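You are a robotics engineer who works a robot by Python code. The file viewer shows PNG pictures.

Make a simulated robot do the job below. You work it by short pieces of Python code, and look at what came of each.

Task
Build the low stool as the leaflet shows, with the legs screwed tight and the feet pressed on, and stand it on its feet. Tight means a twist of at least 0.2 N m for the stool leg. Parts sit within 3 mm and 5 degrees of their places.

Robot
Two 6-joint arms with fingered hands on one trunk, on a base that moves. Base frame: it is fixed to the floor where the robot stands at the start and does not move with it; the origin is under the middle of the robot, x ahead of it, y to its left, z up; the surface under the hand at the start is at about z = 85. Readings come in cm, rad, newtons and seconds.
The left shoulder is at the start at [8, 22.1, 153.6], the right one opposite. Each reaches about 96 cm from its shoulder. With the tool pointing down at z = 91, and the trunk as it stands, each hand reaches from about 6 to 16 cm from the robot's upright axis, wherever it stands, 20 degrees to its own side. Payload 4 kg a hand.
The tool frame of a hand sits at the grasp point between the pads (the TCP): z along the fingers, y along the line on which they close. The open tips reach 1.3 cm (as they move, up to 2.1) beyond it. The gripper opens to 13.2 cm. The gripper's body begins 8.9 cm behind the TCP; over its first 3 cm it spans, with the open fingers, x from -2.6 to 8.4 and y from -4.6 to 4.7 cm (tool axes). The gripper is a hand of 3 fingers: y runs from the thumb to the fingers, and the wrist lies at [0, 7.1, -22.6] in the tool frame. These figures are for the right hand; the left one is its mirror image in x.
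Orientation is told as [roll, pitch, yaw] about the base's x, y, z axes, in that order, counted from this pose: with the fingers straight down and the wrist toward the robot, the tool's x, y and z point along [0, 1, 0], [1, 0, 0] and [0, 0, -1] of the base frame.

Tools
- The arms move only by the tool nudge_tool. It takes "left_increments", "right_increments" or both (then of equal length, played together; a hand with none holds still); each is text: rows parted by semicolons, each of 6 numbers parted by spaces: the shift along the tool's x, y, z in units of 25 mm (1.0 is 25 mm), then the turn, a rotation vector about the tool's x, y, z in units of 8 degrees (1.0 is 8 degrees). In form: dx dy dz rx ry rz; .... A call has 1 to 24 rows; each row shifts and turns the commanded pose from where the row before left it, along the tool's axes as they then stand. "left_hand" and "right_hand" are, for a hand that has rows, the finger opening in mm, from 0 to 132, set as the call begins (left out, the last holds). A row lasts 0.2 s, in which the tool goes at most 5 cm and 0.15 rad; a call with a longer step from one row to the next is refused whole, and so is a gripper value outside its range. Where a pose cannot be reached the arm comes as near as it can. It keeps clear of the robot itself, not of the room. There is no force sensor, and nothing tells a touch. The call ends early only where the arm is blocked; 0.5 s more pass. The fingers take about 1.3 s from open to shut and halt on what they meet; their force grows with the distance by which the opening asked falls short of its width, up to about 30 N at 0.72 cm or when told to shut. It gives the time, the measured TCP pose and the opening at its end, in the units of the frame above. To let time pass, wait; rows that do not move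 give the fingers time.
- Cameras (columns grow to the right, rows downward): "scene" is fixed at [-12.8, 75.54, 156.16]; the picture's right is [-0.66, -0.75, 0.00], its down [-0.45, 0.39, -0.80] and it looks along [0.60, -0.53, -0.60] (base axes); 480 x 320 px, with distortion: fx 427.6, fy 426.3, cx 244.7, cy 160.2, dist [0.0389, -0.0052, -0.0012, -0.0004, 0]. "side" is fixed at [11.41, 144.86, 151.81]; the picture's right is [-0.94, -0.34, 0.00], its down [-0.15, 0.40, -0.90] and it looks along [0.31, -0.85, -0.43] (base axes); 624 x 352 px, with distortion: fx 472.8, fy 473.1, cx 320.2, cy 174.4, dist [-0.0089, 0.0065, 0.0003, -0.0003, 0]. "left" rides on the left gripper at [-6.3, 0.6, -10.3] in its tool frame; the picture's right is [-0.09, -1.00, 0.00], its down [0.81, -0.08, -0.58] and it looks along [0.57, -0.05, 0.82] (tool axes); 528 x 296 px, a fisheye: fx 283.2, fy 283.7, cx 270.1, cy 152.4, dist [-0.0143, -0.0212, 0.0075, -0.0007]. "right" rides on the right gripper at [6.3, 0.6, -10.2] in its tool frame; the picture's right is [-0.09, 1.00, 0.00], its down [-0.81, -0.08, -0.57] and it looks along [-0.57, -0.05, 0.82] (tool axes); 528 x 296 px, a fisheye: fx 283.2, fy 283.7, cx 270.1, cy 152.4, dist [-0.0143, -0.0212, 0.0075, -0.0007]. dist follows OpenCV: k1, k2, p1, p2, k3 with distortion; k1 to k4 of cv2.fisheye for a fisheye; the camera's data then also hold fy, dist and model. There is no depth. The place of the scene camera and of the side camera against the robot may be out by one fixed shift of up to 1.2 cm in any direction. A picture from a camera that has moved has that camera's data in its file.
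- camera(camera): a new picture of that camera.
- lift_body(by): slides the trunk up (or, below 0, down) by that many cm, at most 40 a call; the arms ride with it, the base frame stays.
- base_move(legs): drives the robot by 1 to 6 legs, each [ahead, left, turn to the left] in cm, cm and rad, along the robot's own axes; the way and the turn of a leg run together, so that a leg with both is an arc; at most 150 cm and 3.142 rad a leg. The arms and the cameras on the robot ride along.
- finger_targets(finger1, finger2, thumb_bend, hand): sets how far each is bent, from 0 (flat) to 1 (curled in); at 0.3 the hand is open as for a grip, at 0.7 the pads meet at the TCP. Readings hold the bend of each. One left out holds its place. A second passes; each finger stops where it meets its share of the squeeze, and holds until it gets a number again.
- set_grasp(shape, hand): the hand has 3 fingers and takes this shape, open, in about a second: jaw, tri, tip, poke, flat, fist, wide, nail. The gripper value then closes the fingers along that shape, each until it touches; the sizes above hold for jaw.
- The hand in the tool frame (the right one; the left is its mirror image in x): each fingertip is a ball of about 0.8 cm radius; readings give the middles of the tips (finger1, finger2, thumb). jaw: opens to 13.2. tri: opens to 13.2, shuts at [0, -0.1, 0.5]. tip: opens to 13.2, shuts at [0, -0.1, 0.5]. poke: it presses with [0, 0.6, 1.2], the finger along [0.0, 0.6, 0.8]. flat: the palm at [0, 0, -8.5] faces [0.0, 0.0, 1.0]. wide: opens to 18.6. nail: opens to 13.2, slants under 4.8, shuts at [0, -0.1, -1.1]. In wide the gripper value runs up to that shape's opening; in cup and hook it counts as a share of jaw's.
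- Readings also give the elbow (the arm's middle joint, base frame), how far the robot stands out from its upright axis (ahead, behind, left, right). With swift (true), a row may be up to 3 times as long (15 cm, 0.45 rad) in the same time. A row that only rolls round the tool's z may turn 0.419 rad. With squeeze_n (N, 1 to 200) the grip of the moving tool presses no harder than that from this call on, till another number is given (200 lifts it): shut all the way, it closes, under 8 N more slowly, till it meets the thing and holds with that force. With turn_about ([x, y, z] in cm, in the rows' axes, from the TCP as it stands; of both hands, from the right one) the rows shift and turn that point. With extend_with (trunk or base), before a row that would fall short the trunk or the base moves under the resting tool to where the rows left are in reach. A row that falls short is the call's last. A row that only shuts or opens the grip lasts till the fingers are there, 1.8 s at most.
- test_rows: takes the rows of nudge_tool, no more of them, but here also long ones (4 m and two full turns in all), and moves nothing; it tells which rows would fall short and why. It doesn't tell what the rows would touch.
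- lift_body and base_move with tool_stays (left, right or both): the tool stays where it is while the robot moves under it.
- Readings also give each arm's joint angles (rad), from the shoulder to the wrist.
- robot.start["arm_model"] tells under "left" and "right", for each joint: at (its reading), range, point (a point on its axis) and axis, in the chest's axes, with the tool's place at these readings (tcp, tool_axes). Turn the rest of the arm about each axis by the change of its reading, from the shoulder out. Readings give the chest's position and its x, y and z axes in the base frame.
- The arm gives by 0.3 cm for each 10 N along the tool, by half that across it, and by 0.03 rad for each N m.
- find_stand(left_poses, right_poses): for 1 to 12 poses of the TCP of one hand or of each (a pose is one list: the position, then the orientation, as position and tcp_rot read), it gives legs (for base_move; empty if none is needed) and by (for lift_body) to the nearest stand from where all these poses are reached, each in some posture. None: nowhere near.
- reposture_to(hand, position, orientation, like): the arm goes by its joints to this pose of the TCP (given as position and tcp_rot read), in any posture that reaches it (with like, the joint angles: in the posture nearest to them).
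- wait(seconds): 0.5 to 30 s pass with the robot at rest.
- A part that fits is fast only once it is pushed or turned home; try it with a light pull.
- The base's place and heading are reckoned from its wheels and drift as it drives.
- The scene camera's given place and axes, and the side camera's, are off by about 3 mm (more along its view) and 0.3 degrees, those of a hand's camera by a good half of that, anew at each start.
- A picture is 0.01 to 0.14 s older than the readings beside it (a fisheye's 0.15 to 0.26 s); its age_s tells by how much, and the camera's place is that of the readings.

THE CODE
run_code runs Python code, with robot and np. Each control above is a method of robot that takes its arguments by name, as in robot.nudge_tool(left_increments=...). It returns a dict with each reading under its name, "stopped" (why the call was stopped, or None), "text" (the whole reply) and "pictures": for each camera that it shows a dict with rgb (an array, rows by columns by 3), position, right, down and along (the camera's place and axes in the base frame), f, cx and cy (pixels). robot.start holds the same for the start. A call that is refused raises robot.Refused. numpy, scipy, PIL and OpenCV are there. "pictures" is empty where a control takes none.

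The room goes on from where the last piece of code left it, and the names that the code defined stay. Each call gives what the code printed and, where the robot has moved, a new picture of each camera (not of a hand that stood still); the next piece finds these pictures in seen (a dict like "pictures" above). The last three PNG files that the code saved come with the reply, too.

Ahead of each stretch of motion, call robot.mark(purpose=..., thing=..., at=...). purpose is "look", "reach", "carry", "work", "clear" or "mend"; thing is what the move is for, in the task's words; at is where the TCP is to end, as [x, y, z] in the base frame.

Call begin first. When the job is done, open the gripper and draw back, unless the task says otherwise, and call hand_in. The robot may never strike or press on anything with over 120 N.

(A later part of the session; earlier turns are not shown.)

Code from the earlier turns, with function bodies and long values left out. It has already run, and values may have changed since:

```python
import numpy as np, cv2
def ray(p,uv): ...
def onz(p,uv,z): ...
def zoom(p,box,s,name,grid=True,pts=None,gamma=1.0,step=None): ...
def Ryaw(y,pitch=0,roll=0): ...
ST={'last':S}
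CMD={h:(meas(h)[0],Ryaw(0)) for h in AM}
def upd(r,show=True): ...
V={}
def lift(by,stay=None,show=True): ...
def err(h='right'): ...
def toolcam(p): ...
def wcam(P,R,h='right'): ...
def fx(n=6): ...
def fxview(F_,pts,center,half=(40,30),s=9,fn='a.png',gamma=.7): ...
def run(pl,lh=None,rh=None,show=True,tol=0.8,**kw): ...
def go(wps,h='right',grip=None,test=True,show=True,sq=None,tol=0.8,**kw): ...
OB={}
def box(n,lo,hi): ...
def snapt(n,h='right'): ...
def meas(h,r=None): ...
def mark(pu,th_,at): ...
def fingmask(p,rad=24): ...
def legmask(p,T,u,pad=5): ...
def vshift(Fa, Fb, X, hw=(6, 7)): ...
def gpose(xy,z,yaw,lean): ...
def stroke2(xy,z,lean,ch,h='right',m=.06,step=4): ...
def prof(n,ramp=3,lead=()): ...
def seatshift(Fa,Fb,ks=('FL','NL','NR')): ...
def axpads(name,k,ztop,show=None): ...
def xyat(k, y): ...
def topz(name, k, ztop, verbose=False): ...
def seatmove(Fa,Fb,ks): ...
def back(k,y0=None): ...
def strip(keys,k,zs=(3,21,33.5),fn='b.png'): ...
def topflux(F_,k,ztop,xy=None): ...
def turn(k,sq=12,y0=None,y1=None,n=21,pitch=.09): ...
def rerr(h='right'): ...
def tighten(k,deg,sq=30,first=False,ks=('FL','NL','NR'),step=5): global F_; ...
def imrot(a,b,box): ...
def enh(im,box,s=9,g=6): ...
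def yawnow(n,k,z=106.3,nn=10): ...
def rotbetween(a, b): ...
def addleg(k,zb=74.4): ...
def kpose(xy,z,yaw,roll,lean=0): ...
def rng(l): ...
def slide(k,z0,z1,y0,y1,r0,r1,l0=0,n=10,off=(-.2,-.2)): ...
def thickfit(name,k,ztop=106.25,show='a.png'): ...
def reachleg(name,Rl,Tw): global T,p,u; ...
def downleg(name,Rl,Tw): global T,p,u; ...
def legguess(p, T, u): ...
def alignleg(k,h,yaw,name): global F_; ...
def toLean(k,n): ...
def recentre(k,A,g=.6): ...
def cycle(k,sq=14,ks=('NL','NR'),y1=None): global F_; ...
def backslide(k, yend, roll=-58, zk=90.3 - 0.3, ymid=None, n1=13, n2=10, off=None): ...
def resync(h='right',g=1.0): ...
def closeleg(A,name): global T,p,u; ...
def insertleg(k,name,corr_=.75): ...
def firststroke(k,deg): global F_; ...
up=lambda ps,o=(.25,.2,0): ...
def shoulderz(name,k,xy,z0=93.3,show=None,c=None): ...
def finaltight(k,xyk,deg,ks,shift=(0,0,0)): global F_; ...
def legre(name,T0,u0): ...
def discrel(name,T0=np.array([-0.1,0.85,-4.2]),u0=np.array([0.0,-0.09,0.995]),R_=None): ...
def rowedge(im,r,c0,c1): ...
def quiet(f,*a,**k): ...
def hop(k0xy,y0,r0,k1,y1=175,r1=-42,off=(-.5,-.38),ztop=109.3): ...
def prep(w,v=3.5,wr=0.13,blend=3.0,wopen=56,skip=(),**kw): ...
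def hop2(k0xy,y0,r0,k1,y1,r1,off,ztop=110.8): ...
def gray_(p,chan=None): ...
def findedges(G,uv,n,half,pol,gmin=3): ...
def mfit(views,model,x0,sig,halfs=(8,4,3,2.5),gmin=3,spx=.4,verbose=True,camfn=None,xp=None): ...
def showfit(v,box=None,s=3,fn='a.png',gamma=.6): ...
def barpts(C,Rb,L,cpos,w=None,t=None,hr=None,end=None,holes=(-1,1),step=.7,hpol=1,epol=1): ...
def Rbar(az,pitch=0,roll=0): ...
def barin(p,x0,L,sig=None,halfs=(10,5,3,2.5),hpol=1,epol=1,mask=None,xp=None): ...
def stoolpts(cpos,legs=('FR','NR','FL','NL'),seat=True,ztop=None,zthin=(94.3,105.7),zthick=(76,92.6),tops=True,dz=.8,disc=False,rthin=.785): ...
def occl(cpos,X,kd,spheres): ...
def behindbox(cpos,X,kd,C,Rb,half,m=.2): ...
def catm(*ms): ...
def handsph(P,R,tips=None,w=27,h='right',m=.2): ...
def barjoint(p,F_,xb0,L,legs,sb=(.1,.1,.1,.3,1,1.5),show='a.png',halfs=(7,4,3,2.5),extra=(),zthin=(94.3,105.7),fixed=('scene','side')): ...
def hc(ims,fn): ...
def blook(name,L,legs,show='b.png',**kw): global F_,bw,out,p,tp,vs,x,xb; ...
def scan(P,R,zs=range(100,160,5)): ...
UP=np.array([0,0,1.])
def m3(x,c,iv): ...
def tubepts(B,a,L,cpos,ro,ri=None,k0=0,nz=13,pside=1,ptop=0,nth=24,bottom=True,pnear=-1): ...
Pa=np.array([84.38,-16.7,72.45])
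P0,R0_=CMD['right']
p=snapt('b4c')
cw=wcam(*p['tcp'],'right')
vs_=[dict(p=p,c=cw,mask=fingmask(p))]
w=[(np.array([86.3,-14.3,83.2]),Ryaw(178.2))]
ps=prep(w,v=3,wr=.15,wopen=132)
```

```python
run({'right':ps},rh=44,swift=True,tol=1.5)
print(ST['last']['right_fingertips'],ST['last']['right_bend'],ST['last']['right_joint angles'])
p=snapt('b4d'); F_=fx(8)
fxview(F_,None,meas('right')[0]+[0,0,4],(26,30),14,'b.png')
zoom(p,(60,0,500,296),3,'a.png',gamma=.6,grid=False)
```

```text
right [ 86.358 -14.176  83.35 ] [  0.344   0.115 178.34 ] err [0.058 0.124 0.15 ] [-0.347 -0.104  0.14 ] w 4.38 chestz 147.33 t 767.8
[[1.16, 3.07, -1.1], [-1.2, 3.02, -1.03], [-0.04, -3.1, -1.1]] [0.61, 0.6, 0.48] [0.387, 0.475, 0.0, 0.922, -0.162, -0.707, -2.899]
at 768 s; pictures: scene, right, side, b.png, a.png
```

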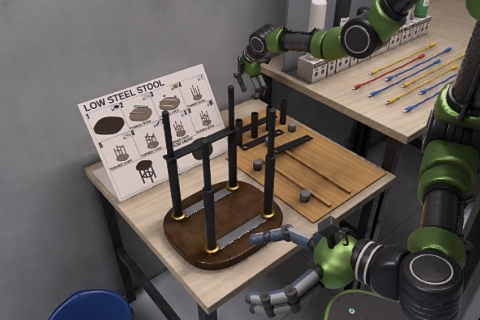

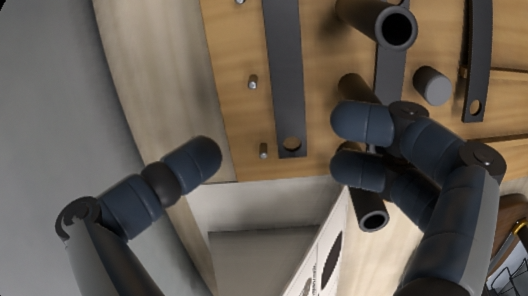

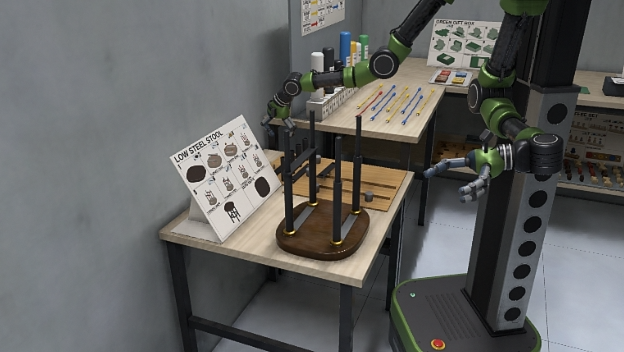

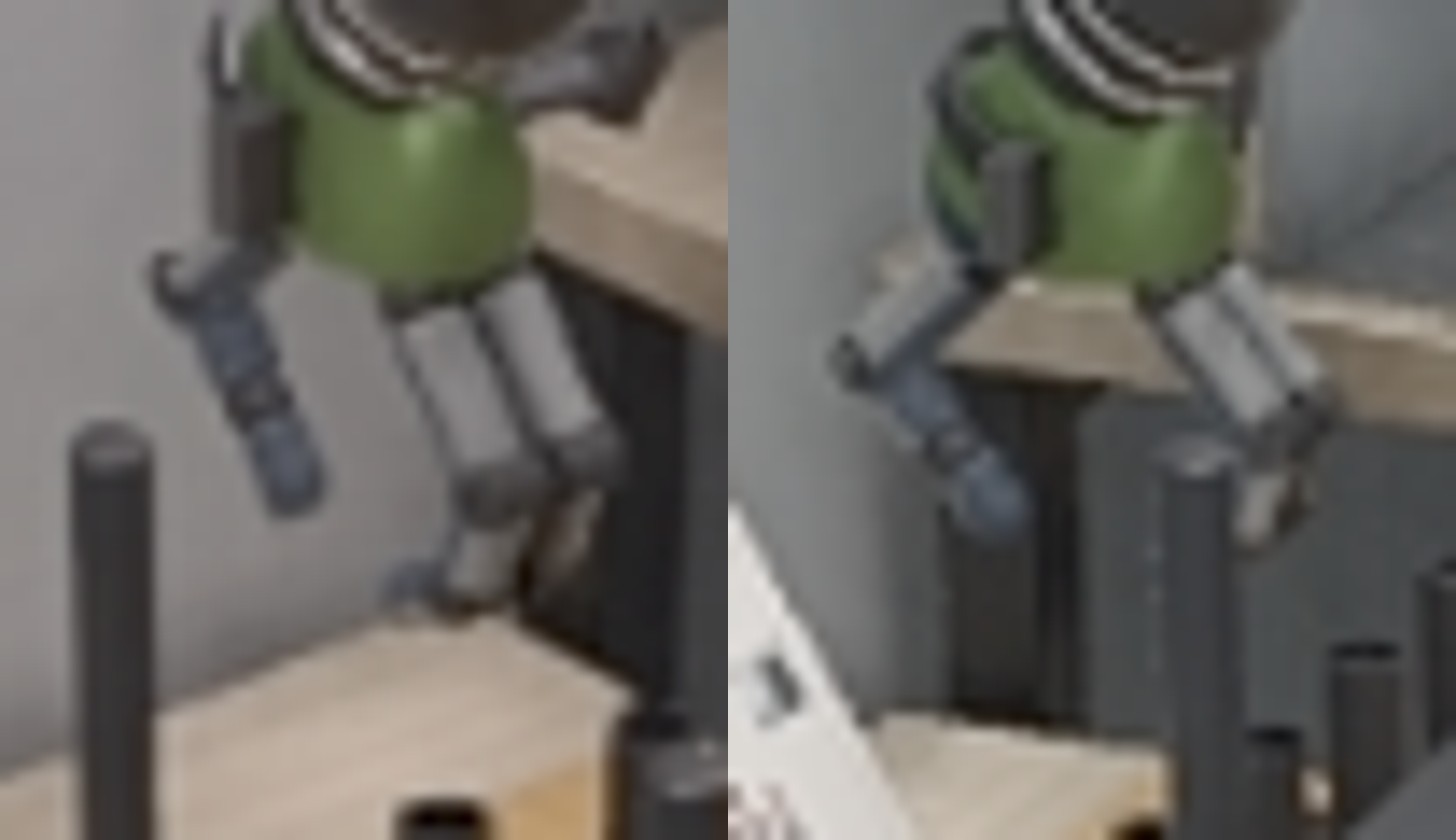

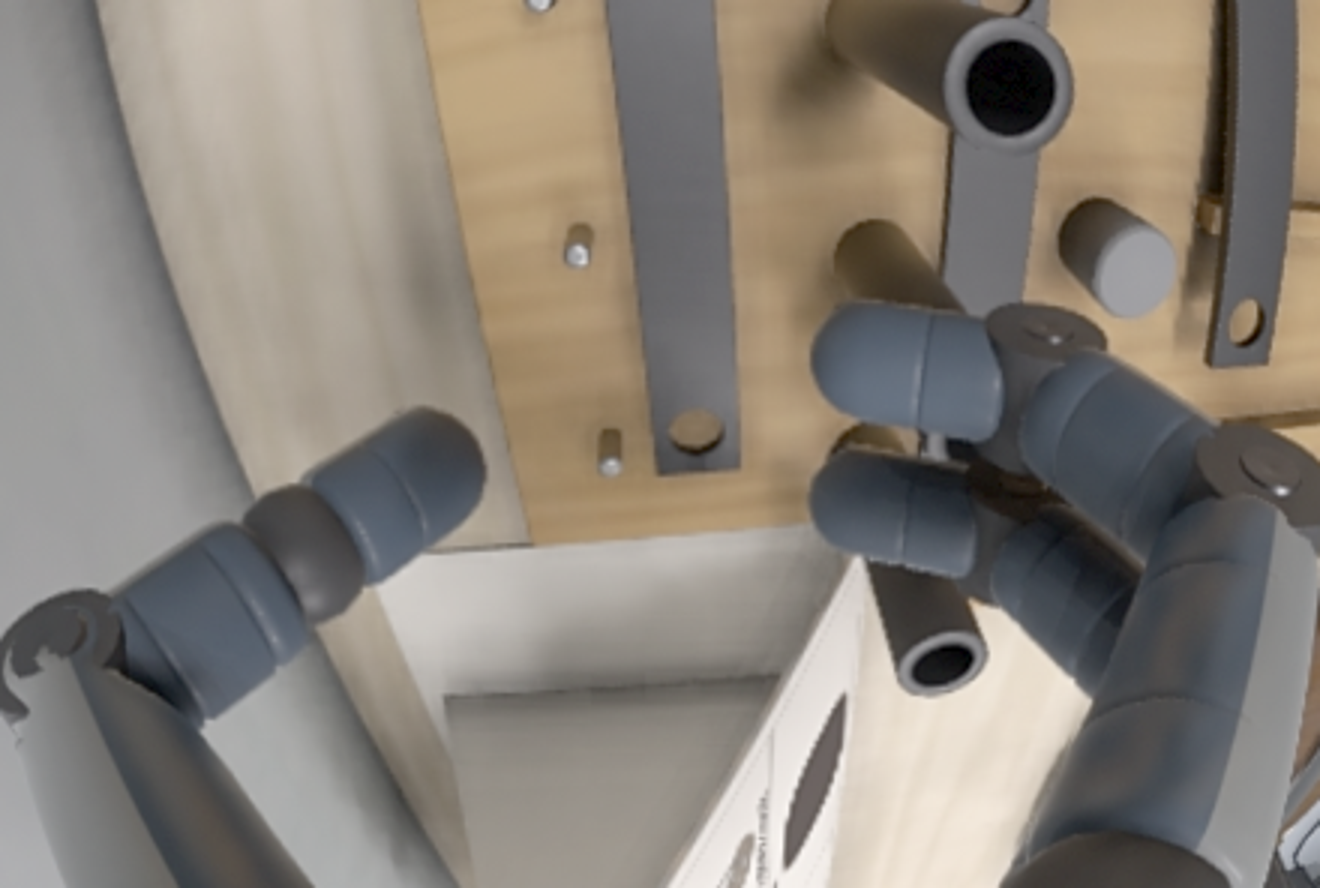

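```python
ct=toolcam(p)
def onxt(uv,x):
    d=ray(ct,np.array(uv,float)); return ct['position']+d*(x-ct['position'][0])/d[0]
ims=[zoom(V[n],b,8,None,gamma=.55) for n,b in (('b4d',(385,90,515,190)),('l4s',(345,80,475,180)))]
hc(ims[:1],'a.png'); hc(ims[1:],'b.png')
cw=wcam(*p['tcp'],'right'); vv=dict(p=p,c=cw,mask=fingmask(p,30))
def m3(x,c,iv): return catm(tubepts(np.r_[x[0:2],x[2]],UP,9.62,c['position'],1.24,.87),barpts(np.r_[x[3:5],x[2]+.48],Rbar(x[5]),19,c['position'],w=2.82,step=.5)[:4]+(barpts(np.r_[x[3:5],x[2]+.48],Rbar(x[5]),19,c['position'],w=2.82,step=.5)[4]+10*(barpts(np.r_[x[3:5],x[2]+.48],Rbar(x[5]),19,c['position'],w=2.82,step=.5)[4]>=0),))
xs,sd=mfit([vv],m3,[79.9,-17.8,70.7,85.6,-15.15,88.4],[.5,.5,.3,.5,.5,1],halfs=(10,5,3,2.5))
showfit(vv,(220,0,460,200),5,'c.png')
```

```text
x [ 79.654 -17.811  70.61   85.302 -15.015  88.938] 
 sd [0.016 0.008 0.036 0.007 0.03  0.072] 
 [{0: (12, -0.08, 0.16), 1: (22, -0.02, 0.1), 2: (24, 0.04, 0.1), 3: (3, -0.26, 0.26), 10: (26, 0.1, 0.16), 11: (26, 0.1, 0.13), 13: (5, 0.42, 0.42), 16: (4, 0.05, 0.1), 17: (9, 0.22, 0.22)}]
at 768 s; pictures: a.png, b.png, c.png
```

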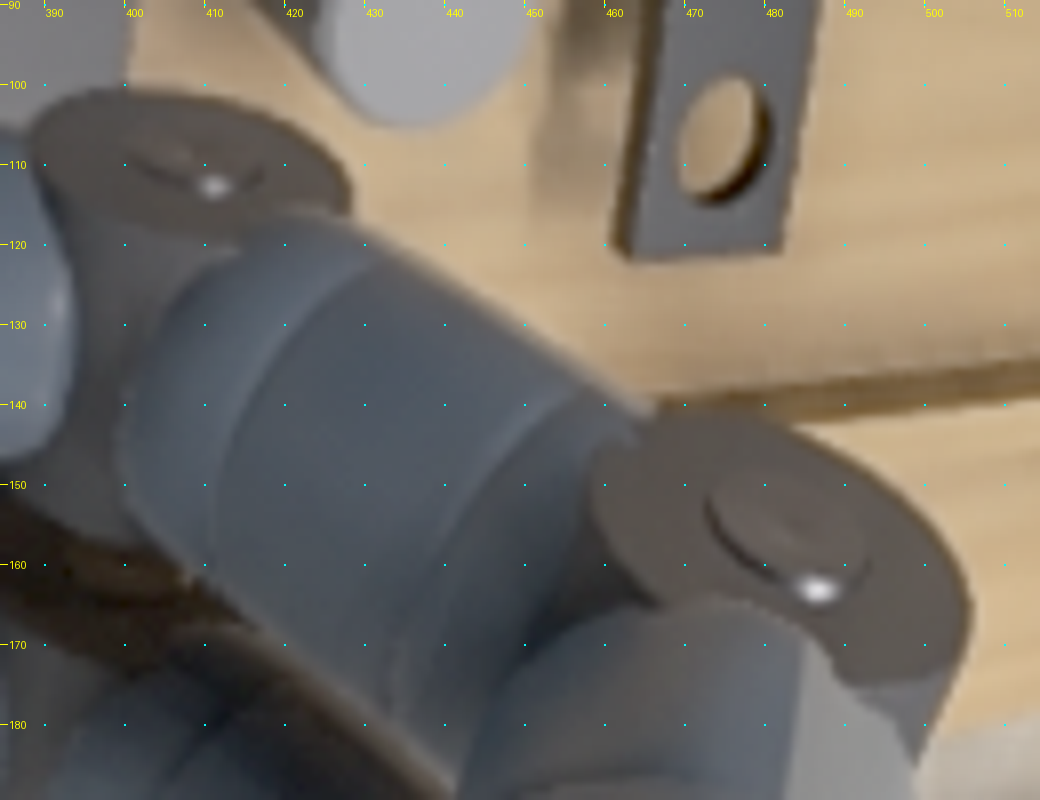

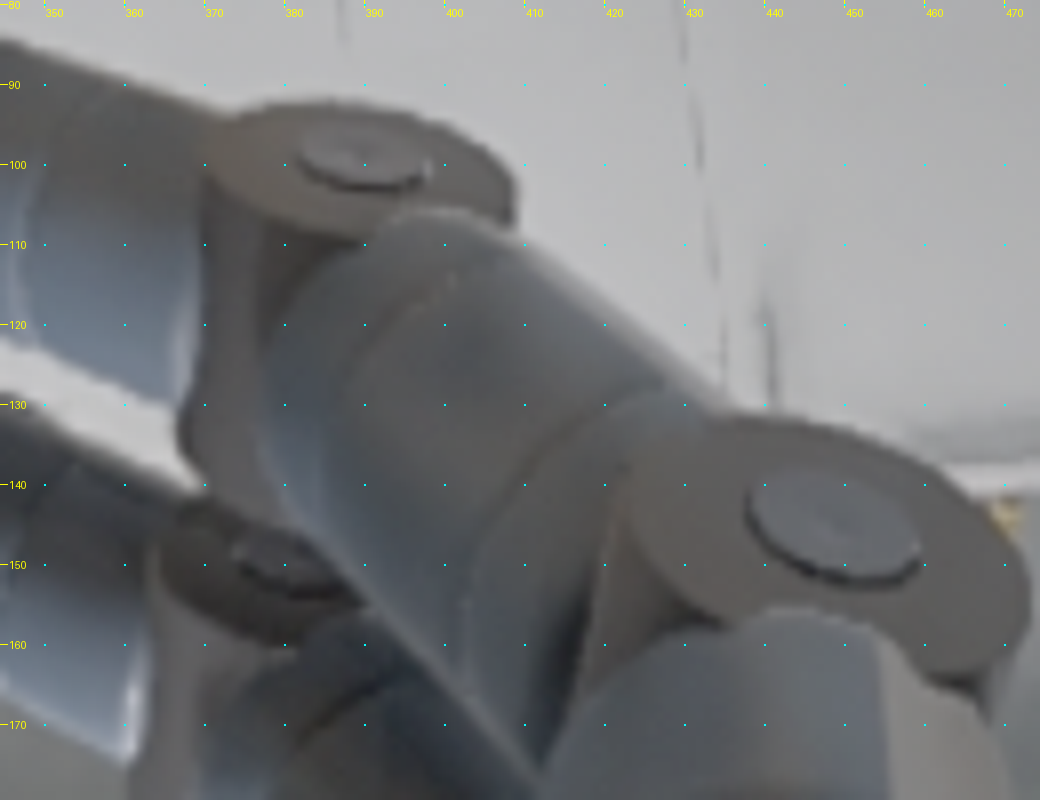

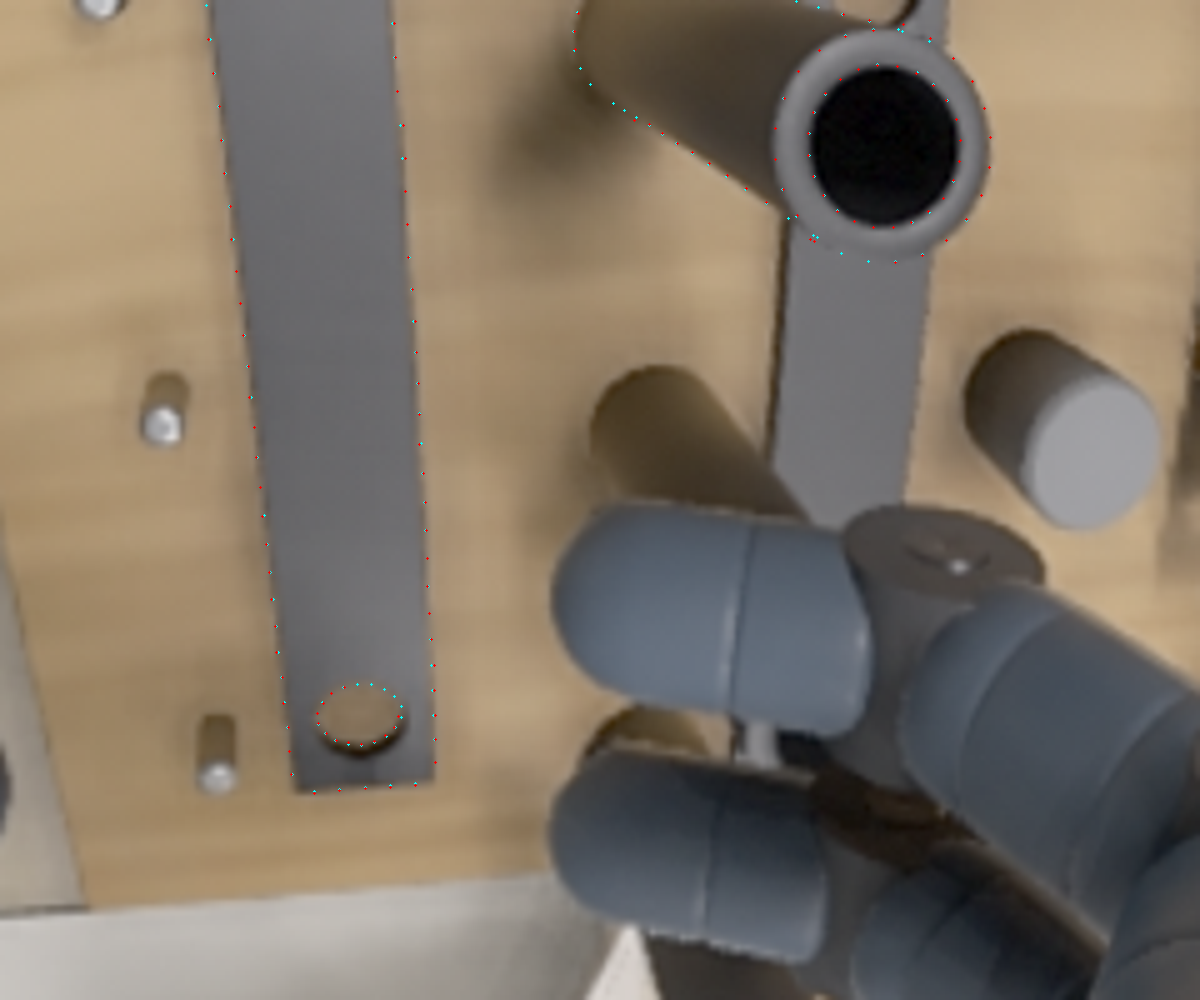

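```python
def capx(uv1,uv2):
    d1=ray(ct,np.array(uv1,float));d2=ray(ct,np.array(uv2,float))
    t=np.linalg.lstsq(np.c_[d1,-d2],np.array([2.4,0,0]),rcond=None)[0]
    return ct['position']+d1*t[0],ct['position']+d2*t[1]
print('nail distal',capx((408.5,110),(400,160)),'jaw distal',capx((390,100),(381,150.5)))
for xc in (2.0,2.1,2.2):
    print(xc,'nail mid',onxt((482.5,157.5),xc),'edge',onxt((506,166),xc),'jaw mid',onxt((448.5,146),xc),'nail dist',onxt((408.5,110),xc))
print('sleeve2 bottom near pt',onz(cw,np.array([352.,73.3]),70.61))
```

```text
nail distal (array([ 1.528,  5.308, -1.28 ]), array([-0.871,  5.334, -1.293])) jaw distal (array([ 1.802,  4.611, -0.911]), array([-0.595,  4.527, -0.871]))
2.0 nail mid [ 2.     6.135 -5.139] edge [ 2.     6.811 -5.651] jaw mid [ 2.     5.213 -4.441] nail dist [ 2.     4.831 -2.158]
2.1 nail mid [ 2.1    6.004 -5.257] edge [ 2.1    6.665 -5.757] jaw mid [ 2.1    5.103 -4.575] nail dist [ 2.1    4.73  -2.344]
2.2 nail mid [ 2.2    5.873 -5.375] edge [ 2.2    6.519 -5.863] jaw mid [ 2.2    4.993 -4.709] nail dist [ 2.2    4.629 -2.531]
sleeve2 bottom near pt [ 79.553 -11.951  70.61 ]
at 768 s; pictures: none, as the robot has not moved
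```

```python
P1,R1=np.array([85.72,-14.5,82.0]),Ryaw(178.2,0,-0.2)
go([(P1,R1)],v=.8,v1=.2)
lift(-5.0,show=False)
def gapfit(name):
    global p,cw,xs,vv
    p=snapt(name); cw=wcam(*p['tcp'],'right'); vv=dict(p=p,c=cw,mask=fingmask(p,34))
    def m3(x,c,iv):
        b=barpts(np.r_[x[3:5],x[2]+.48],Rbar(x[5]),19,c['position'],w=2.82,step=.5)
        return catm(tubepts(np.r_[x[0:2],x[2]],UP,9.62,c['position'],1.24,.87),b[:4]+(b[4]+10*(b[4]>=0),))
    xs,sd=mfit([vv],m3,xs,[.5,.5,.3,.5,.5,1],halfs=(10,5,3,2.5),verbose=False)
    P,R=p['tcp']; g=np.r_[xs[0]+.07,xs[1]+3.51,P[2]+5.2]
    print('fit',np.round(xs,2),'gap centre in tool',np.round(R.T@(g-P),2),'bar centre in tool',np.round(R.T@(np.r_[xs[3:5],xs[2]+.48]-P),2),'err',np.round(err('right'),2))
    showfit(vv,(100,0,528,296),3)
gapfit('b4e')
```

```text
right [ 85.719 -14.518  82.03 ] [  0.229   0.115 178.225] err [-0.001 -0.018  0.03 ] [-0.433 -0.101  0.025] w 4.38 chestz 147.33 t 768.7
fit [ 79.55 -17.81  70.62  85.21 -15.04  88.38] gap centre in tool [ 0.07  6.   -5.21] bar centre in tool [0.59 0.41 6.  ] err [-0.09  0.06 -0.1 ]
at 770 s; pictures: scene, right, left, side, a.png
```

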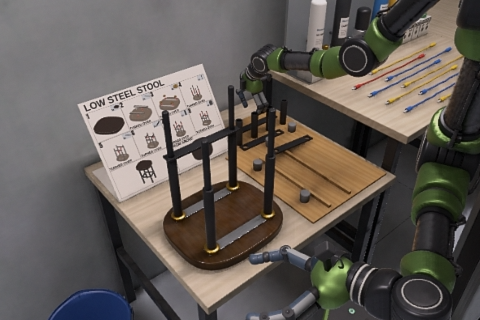

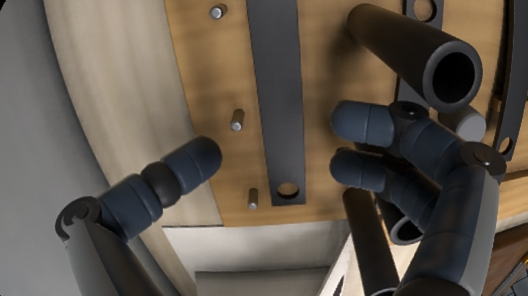

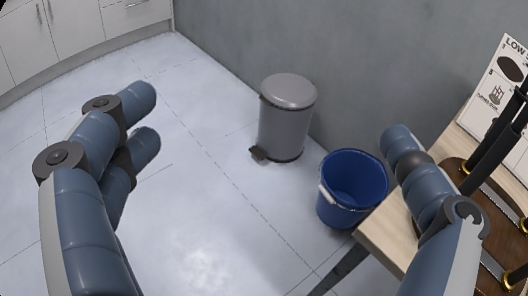

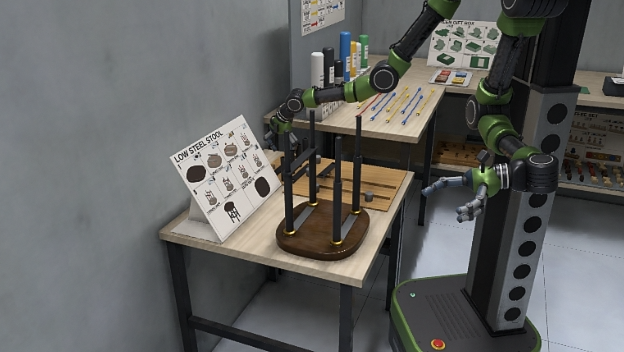

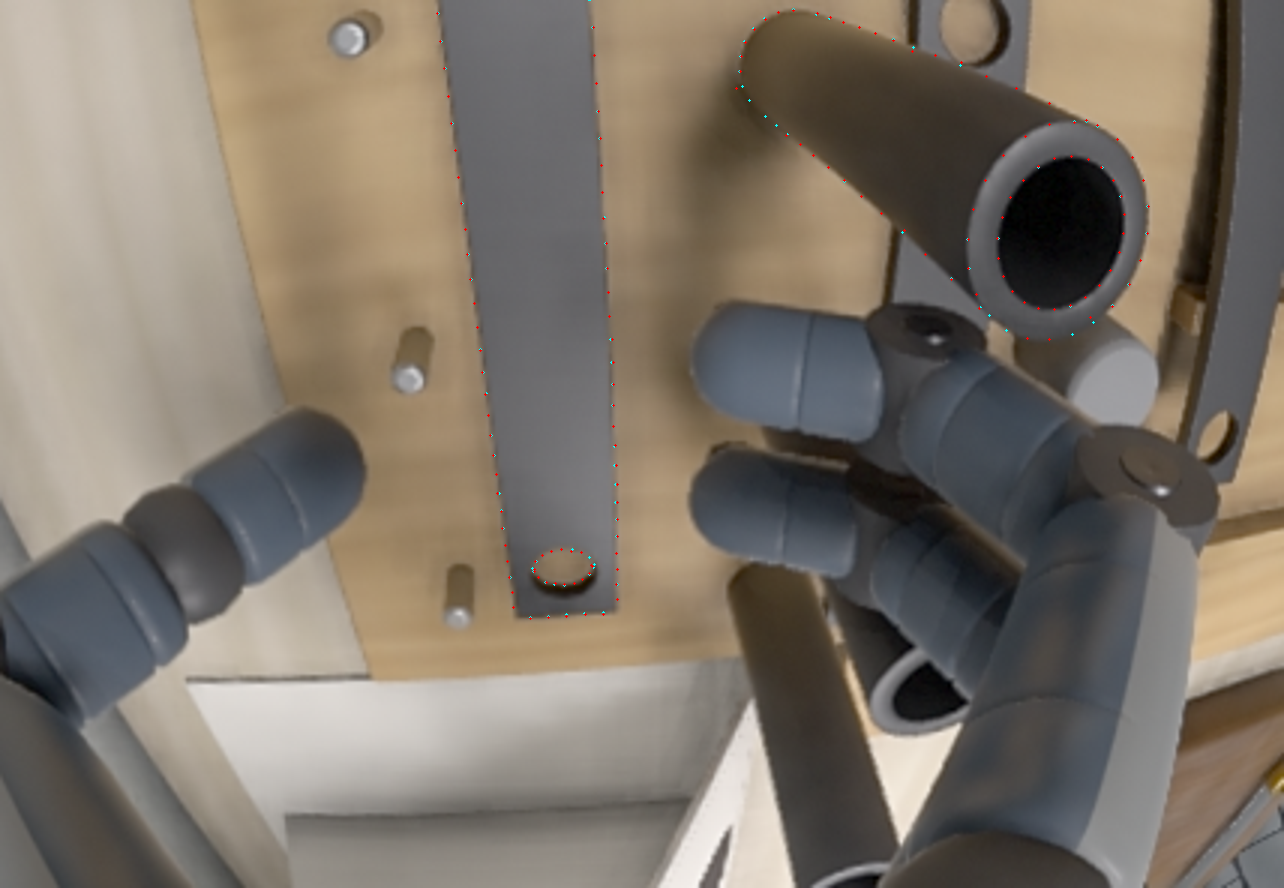

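```python
lift(-5.4)
gapfit('b4f'); print(ST['last']['right_fingertips'],ST['last']['right_joint angles'])
```

```text
left [16.85  46.112 93.54 ] [-76.031  -0.172 137.603] err [ 0.12 -0.04 -0.28] [ 0.039  0.042 -0.   ] w 9.94 chestz 137.04 t 771.2
right [ 85.679 -14.518  71.67 ] [  0.229   0.229 178.225] err [-0.041 -0.018 -0.13 ] [-0.436 -0.216  0.024] w 4.38 chestz 137.04 t 771.2
fit [ 79.65 -17.86  70.74  85.32 -15.14  88.35] gap centre in tool [ 0.04  5.94 -5.22] bar centre in tool [0.63 0.35 0.45] err [-0.04 -0.02 -0.13]
[[1.16, 3.07, -1.1], [-1.2, 3.02, -1.03], [-0.04, -3.1, -1.1]] [0.391, 0.466, 0.0, 0.895, -0.166, -0.672, -2.894]
at 771 s; pictures: scene, right, left, side, a.png
```

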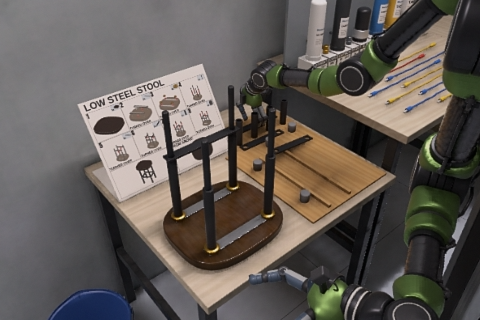

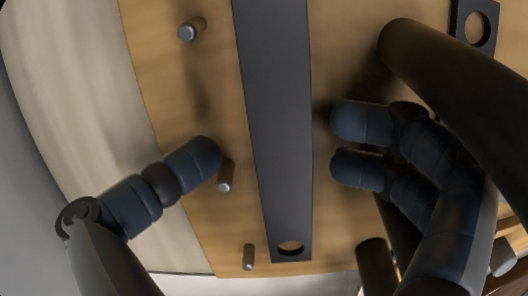

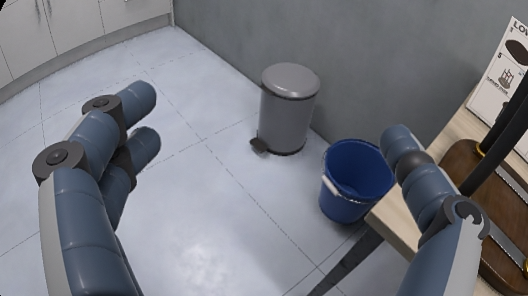

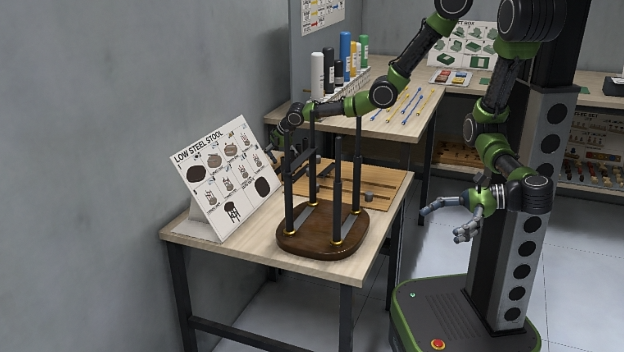

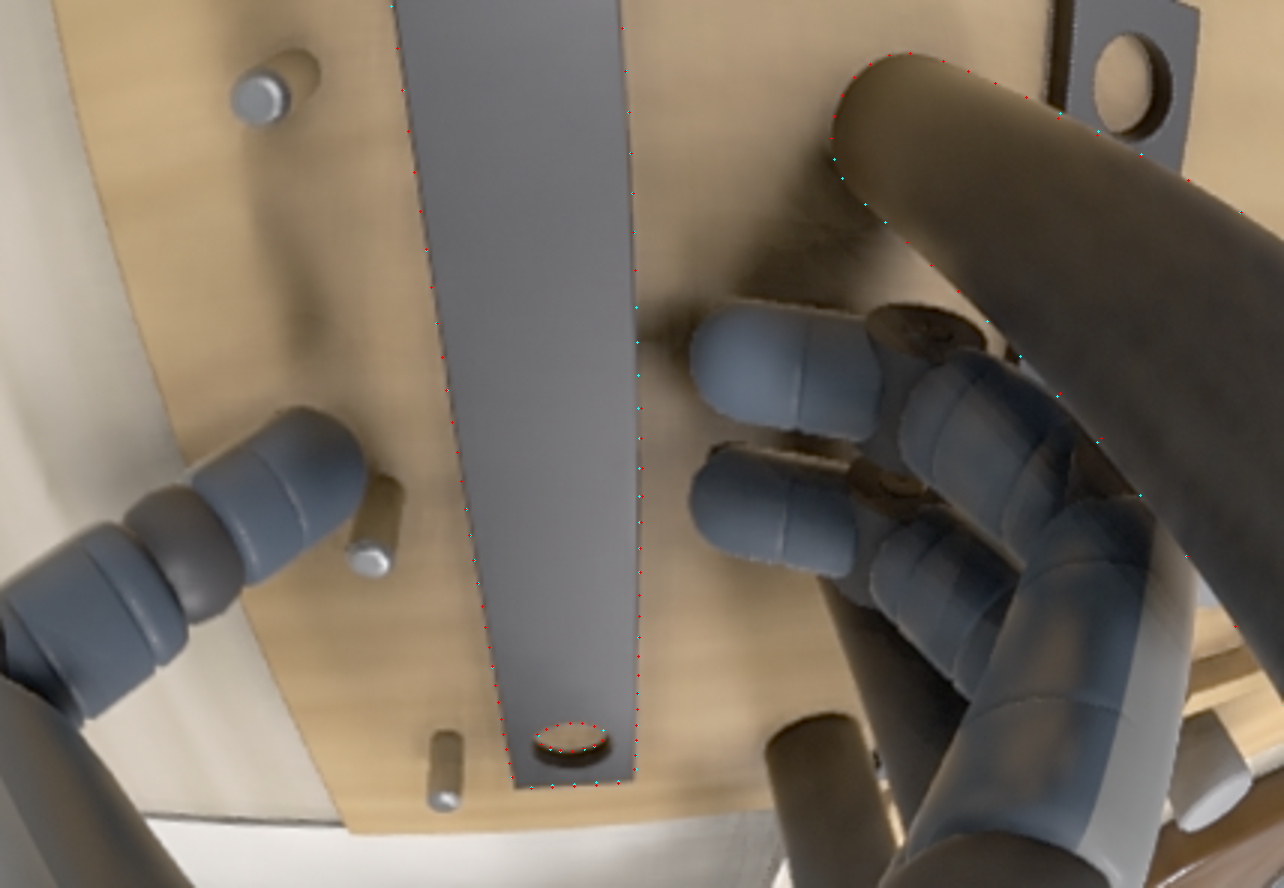

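```python
P0,R0_=CMD['right']
go([(P0+[-.05,0,-1.5],Ryaw(178.2,-.1,-.3))],v=.5,v1=.1,tol=1.5)
gapfit('b4g'); print(ST['last']['right_fingertips'],ST['last']['right_joint angles'])
```

```text
right [ 85.669 -14.438  70.55 ] [ -0.115   0.286 178.168] err [-0.001  0.062  0.25 ] [-0.198 -0.38  -0.032] w 4.43 chestz 136.94 t 772.4
fit [ 79.59 -17.76  70.72  85.28 -15.01  88.33] gap centre in tool [-0.01  5.98 -5.23] bar centre in tool [ 0.58  0.37 -0.66] err [-0.    0.06  0.25]
[[1.16, 3.07, -1.1], [-1.2, 3.02, -1.03], [-0.02, -3.0, -1.31]] [0.393, 0.49, 0.0, 0.815, -0.168, -0.616, -2.885]
at 772 s; pictures: scene, right, side, a.png
```

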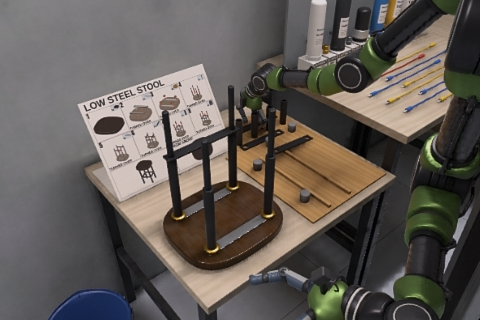

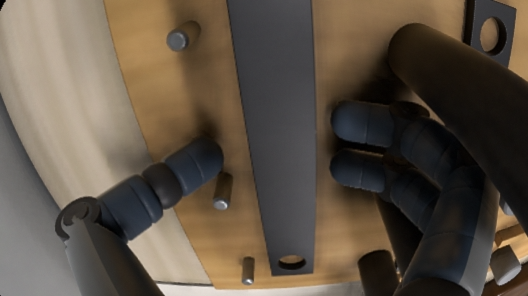

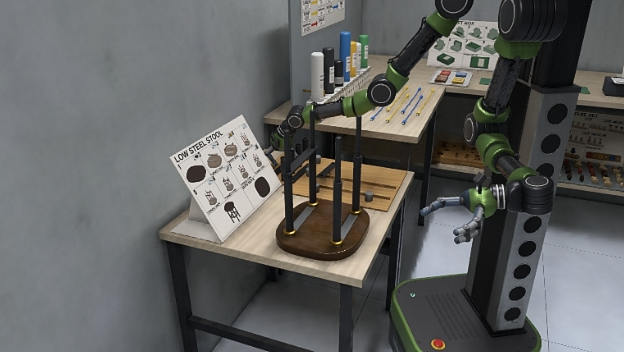

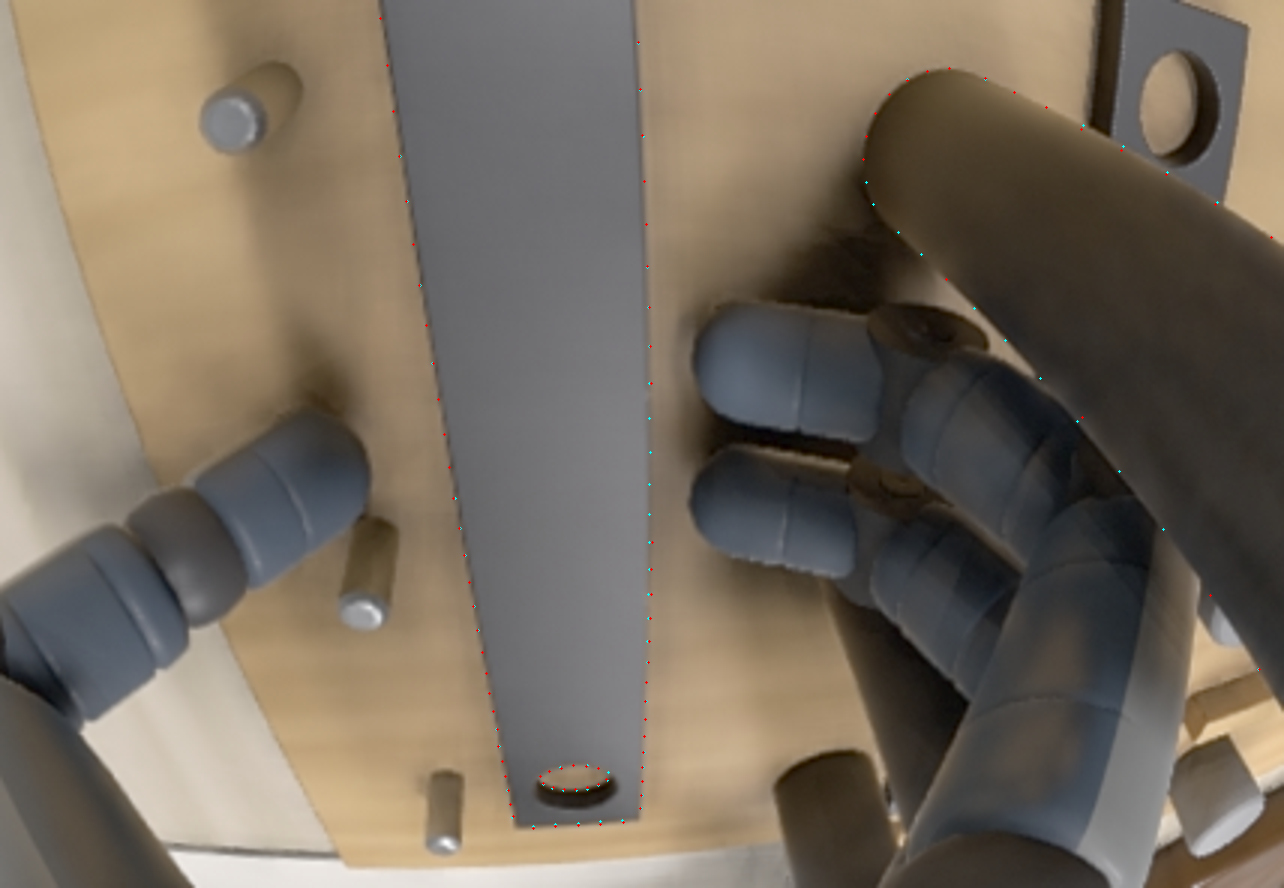

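```python
P0,R0_=CMD['right']
run({'right':[(P0+[0,0,-.1],R0_)]},rh=0,squeeze_n=5,tol=1.5)
print(ST['last']['right_fingertips'])
p=snapt('b4h'); xb,v=barin(p,[.58,.2,-.7,0,0,0],19,sig=[.3,.4,.4,2,2,5]); showfit(v,(100,0,528,296),3)
```

```text
right [ 85.989 -14.477  70.56 ] [ -0.172   0.63  178.168] err [0.319 0.023 0.36 ] [-0.151 -0.726 -0.033] w 3.37 chestz 137.0 t 773.1
[[1.22, 2.49, -1.09], [-1.25, 2.54, -1.19], [-0.01, -2.49, -1.34]]
x [ 0.956  0.48  -0.802 -0.004  0.116  1.004] 
 sd [0.055 0.005 0.02  0.033 0.192 0.995] 
 [{0: (35, 0.01, 0.12), 1: (23, 0.05, 0.19), 3: (5, 0.23, 0.23), 6: (5, 0.13, 0.18), 7: (7, 0.59, 0.59)}]
at 773 s; pictures: scene, right, side, a.png
```

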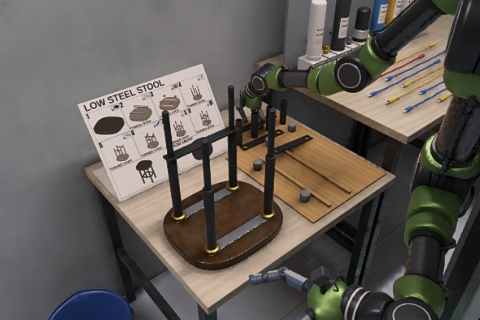

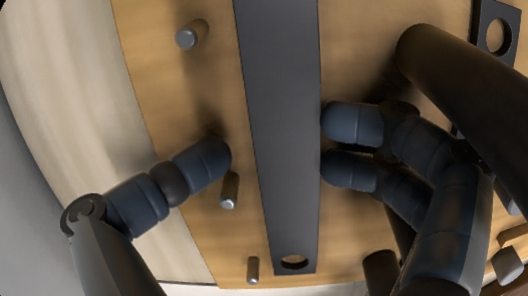

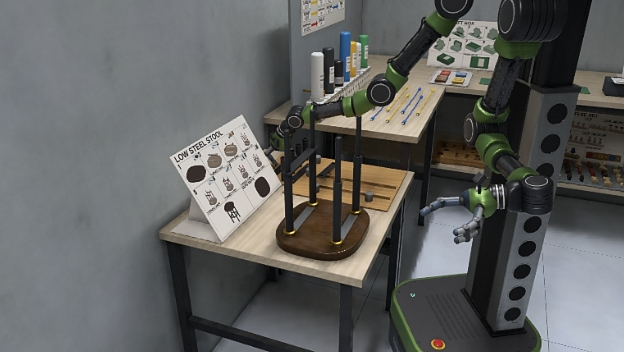

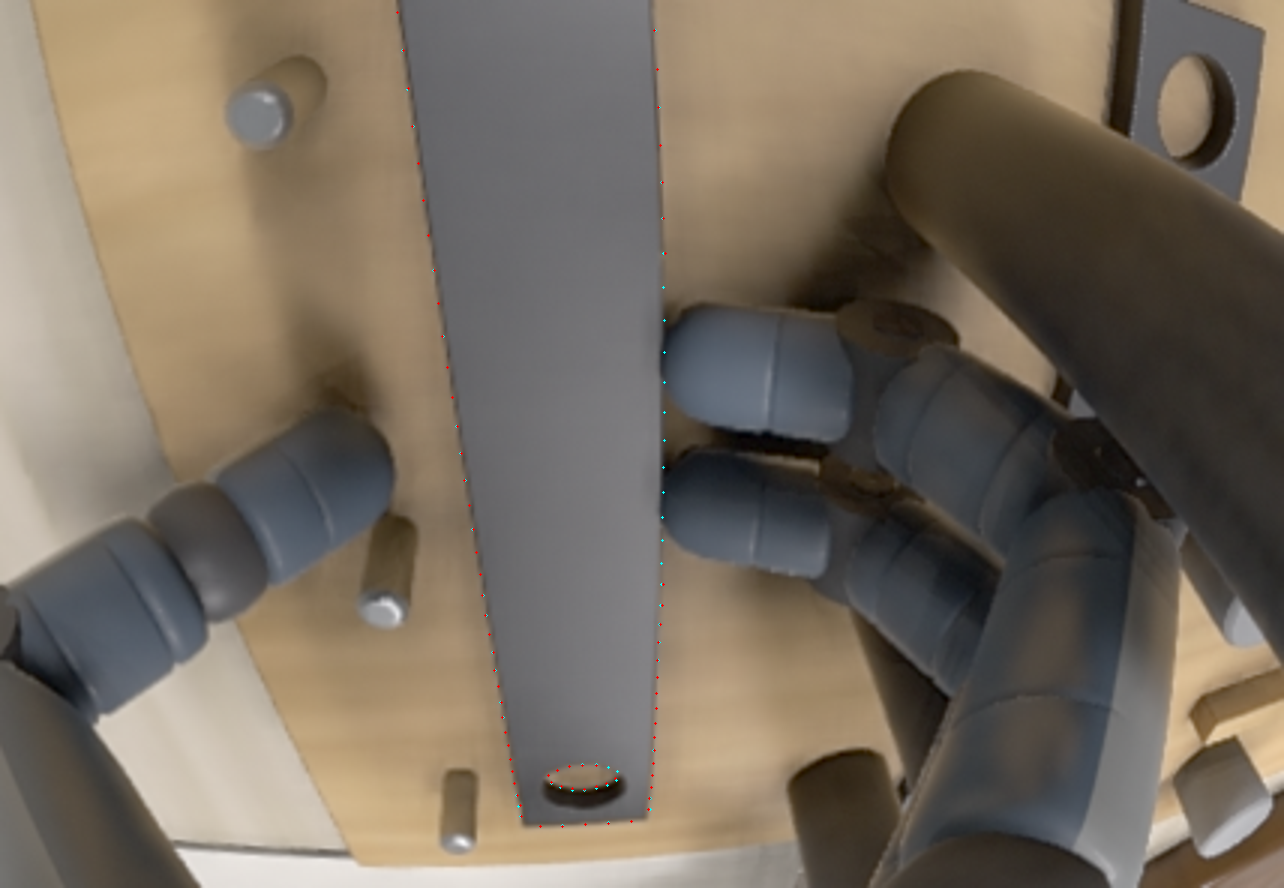

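```python
P0,R0_=CMD['right']
R1=Ryaw(178.2,.6,-.3)
run({'right':[(P0+[0,0,.2],R1)]*5},rh=0,squeeze_n=9,tol=1.5)
print(ST['last']['right_fingertips'])
p=snapt('b4i'); xb,v=barin(p,[.7,.2,-.7,0,0,0],19,sig=[.3,.4,.4,2,2,5]); showfit(v,(100,0,528,296),3)
```

```text
right [ 85.819 -14.478  70.38 ] [ -0.229   0.802 178.168] err [ 0.149  0.022 -0.02 ] [-0.077 -0.2   -0.033] w 2.62 chestz 137.02 t 774.3
[[1.23, 2.42, -1.25], [-1.23, 2.42, -1.15], [0.0, -1.72, -1.31]]
x [ 0.957  0.383 -0.862 -0.039 -0.192  1.408] 
 sd [0.057 0.005 0.02  0.035 0.198 1.036] 
 [{0: (31, 0.01, 0.13), 1: (24, 0.05, 0.28), 3: (5, 0.27, 0.27), 6: (5, 0.03, 0.03), 7: (7, 0.58, 0.58)}]
at 774 s; pictures: scene, right, side, a.png
```

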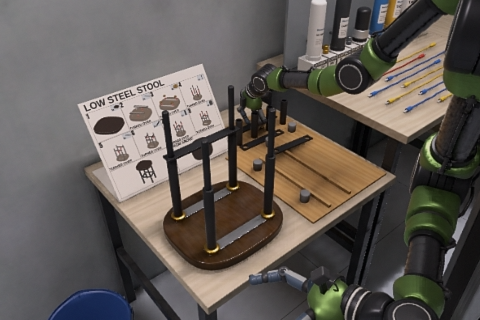

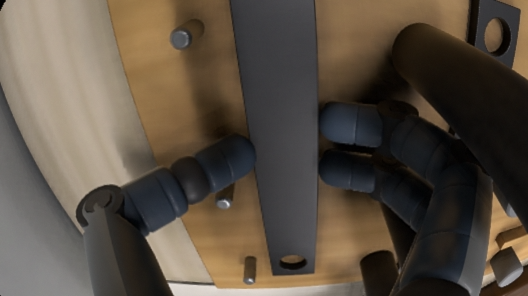

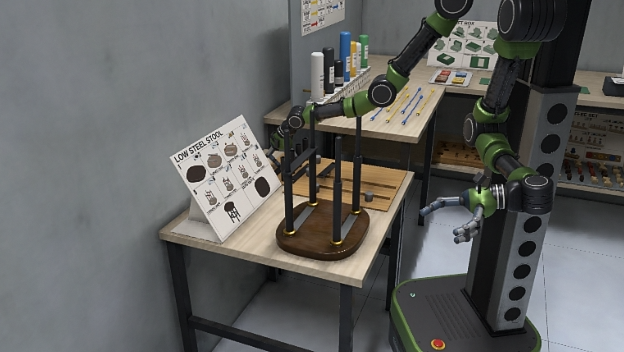

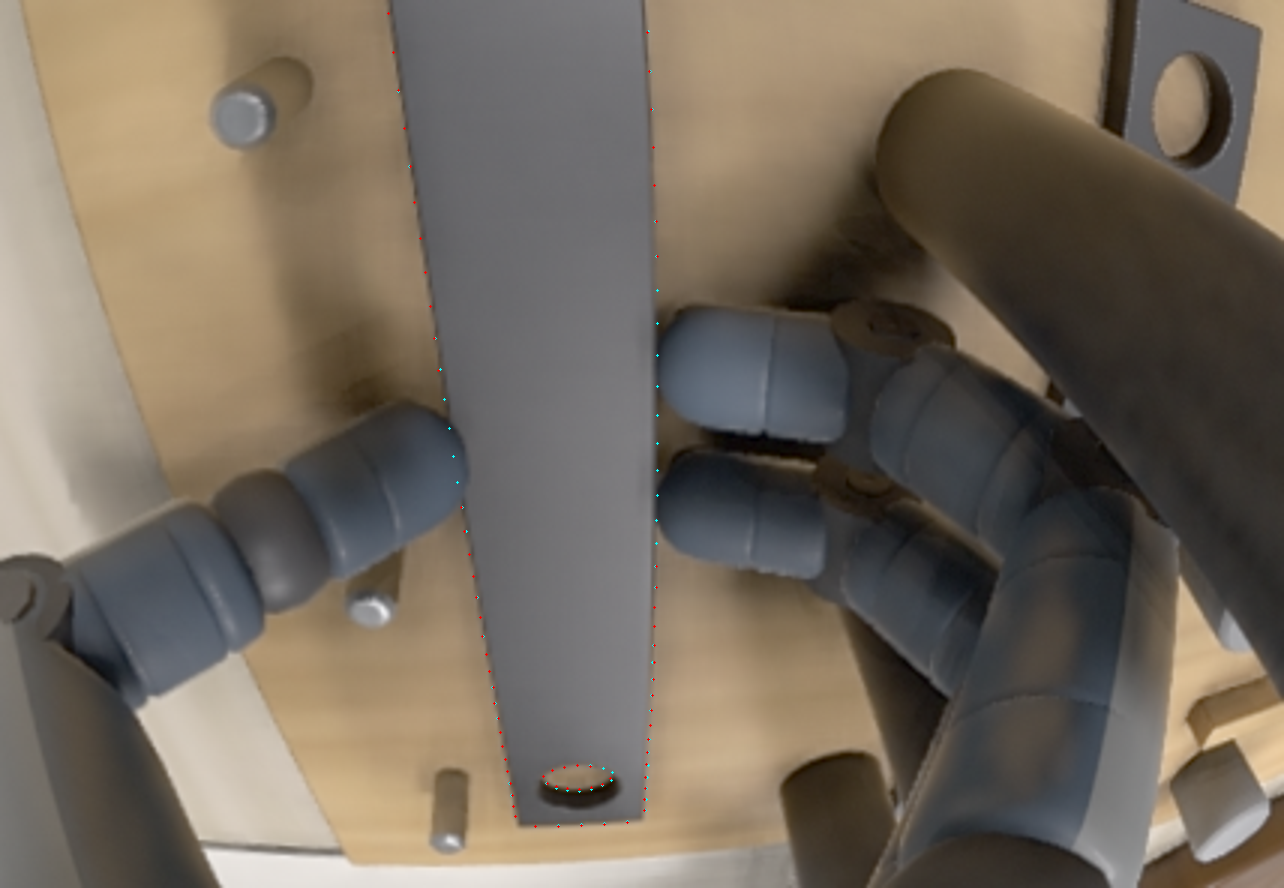

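```python
mark('carry','long bar',[46.7,24.9,94])
P0,R0_=CMD['right']
run({'right':[(P0+[0,0,z],R0_) for z in (.3,.7,1.1)]},tol=1.5)
print(ST['last']['right_fingertips'])
p=snapt('b4j'); xb,v=barin(p,[.9,.3,-.5,0,0,0],19,sig=[.3,.4,.8,2,5,5],halfs=(14,6,3,2.5)); showfit(v,(100,0,528,296),3)
```

```text
right [ 85.639 -14.428  71.38 ] [ -0.286   0.516 178.225] err [-0.031  0.072 -0.12 ] [-0.011  0.085  0.025] w 1.57 chestz 137.02 t 775.5
[[1.23, 1.96, -1.2], [-1.19, 1.97, -1.09], [-0.03, -1.35, -1.23]]
x [ 0.849  0.299  0.058  0.069 -0.094  0.991] 
 sd [0.057 0.005 0.023 0.033 0.213 1.273] 
 [{0: (29, -0.02, 0.13), 1: (23, -0.06, 0.13), 3: (5, 0.39, 0.39), 6: (5, 0.16, 0.2), 7: (7, 0.53, 0.53)}]
at 776 s; pictures: scene, right, side, a.png
```

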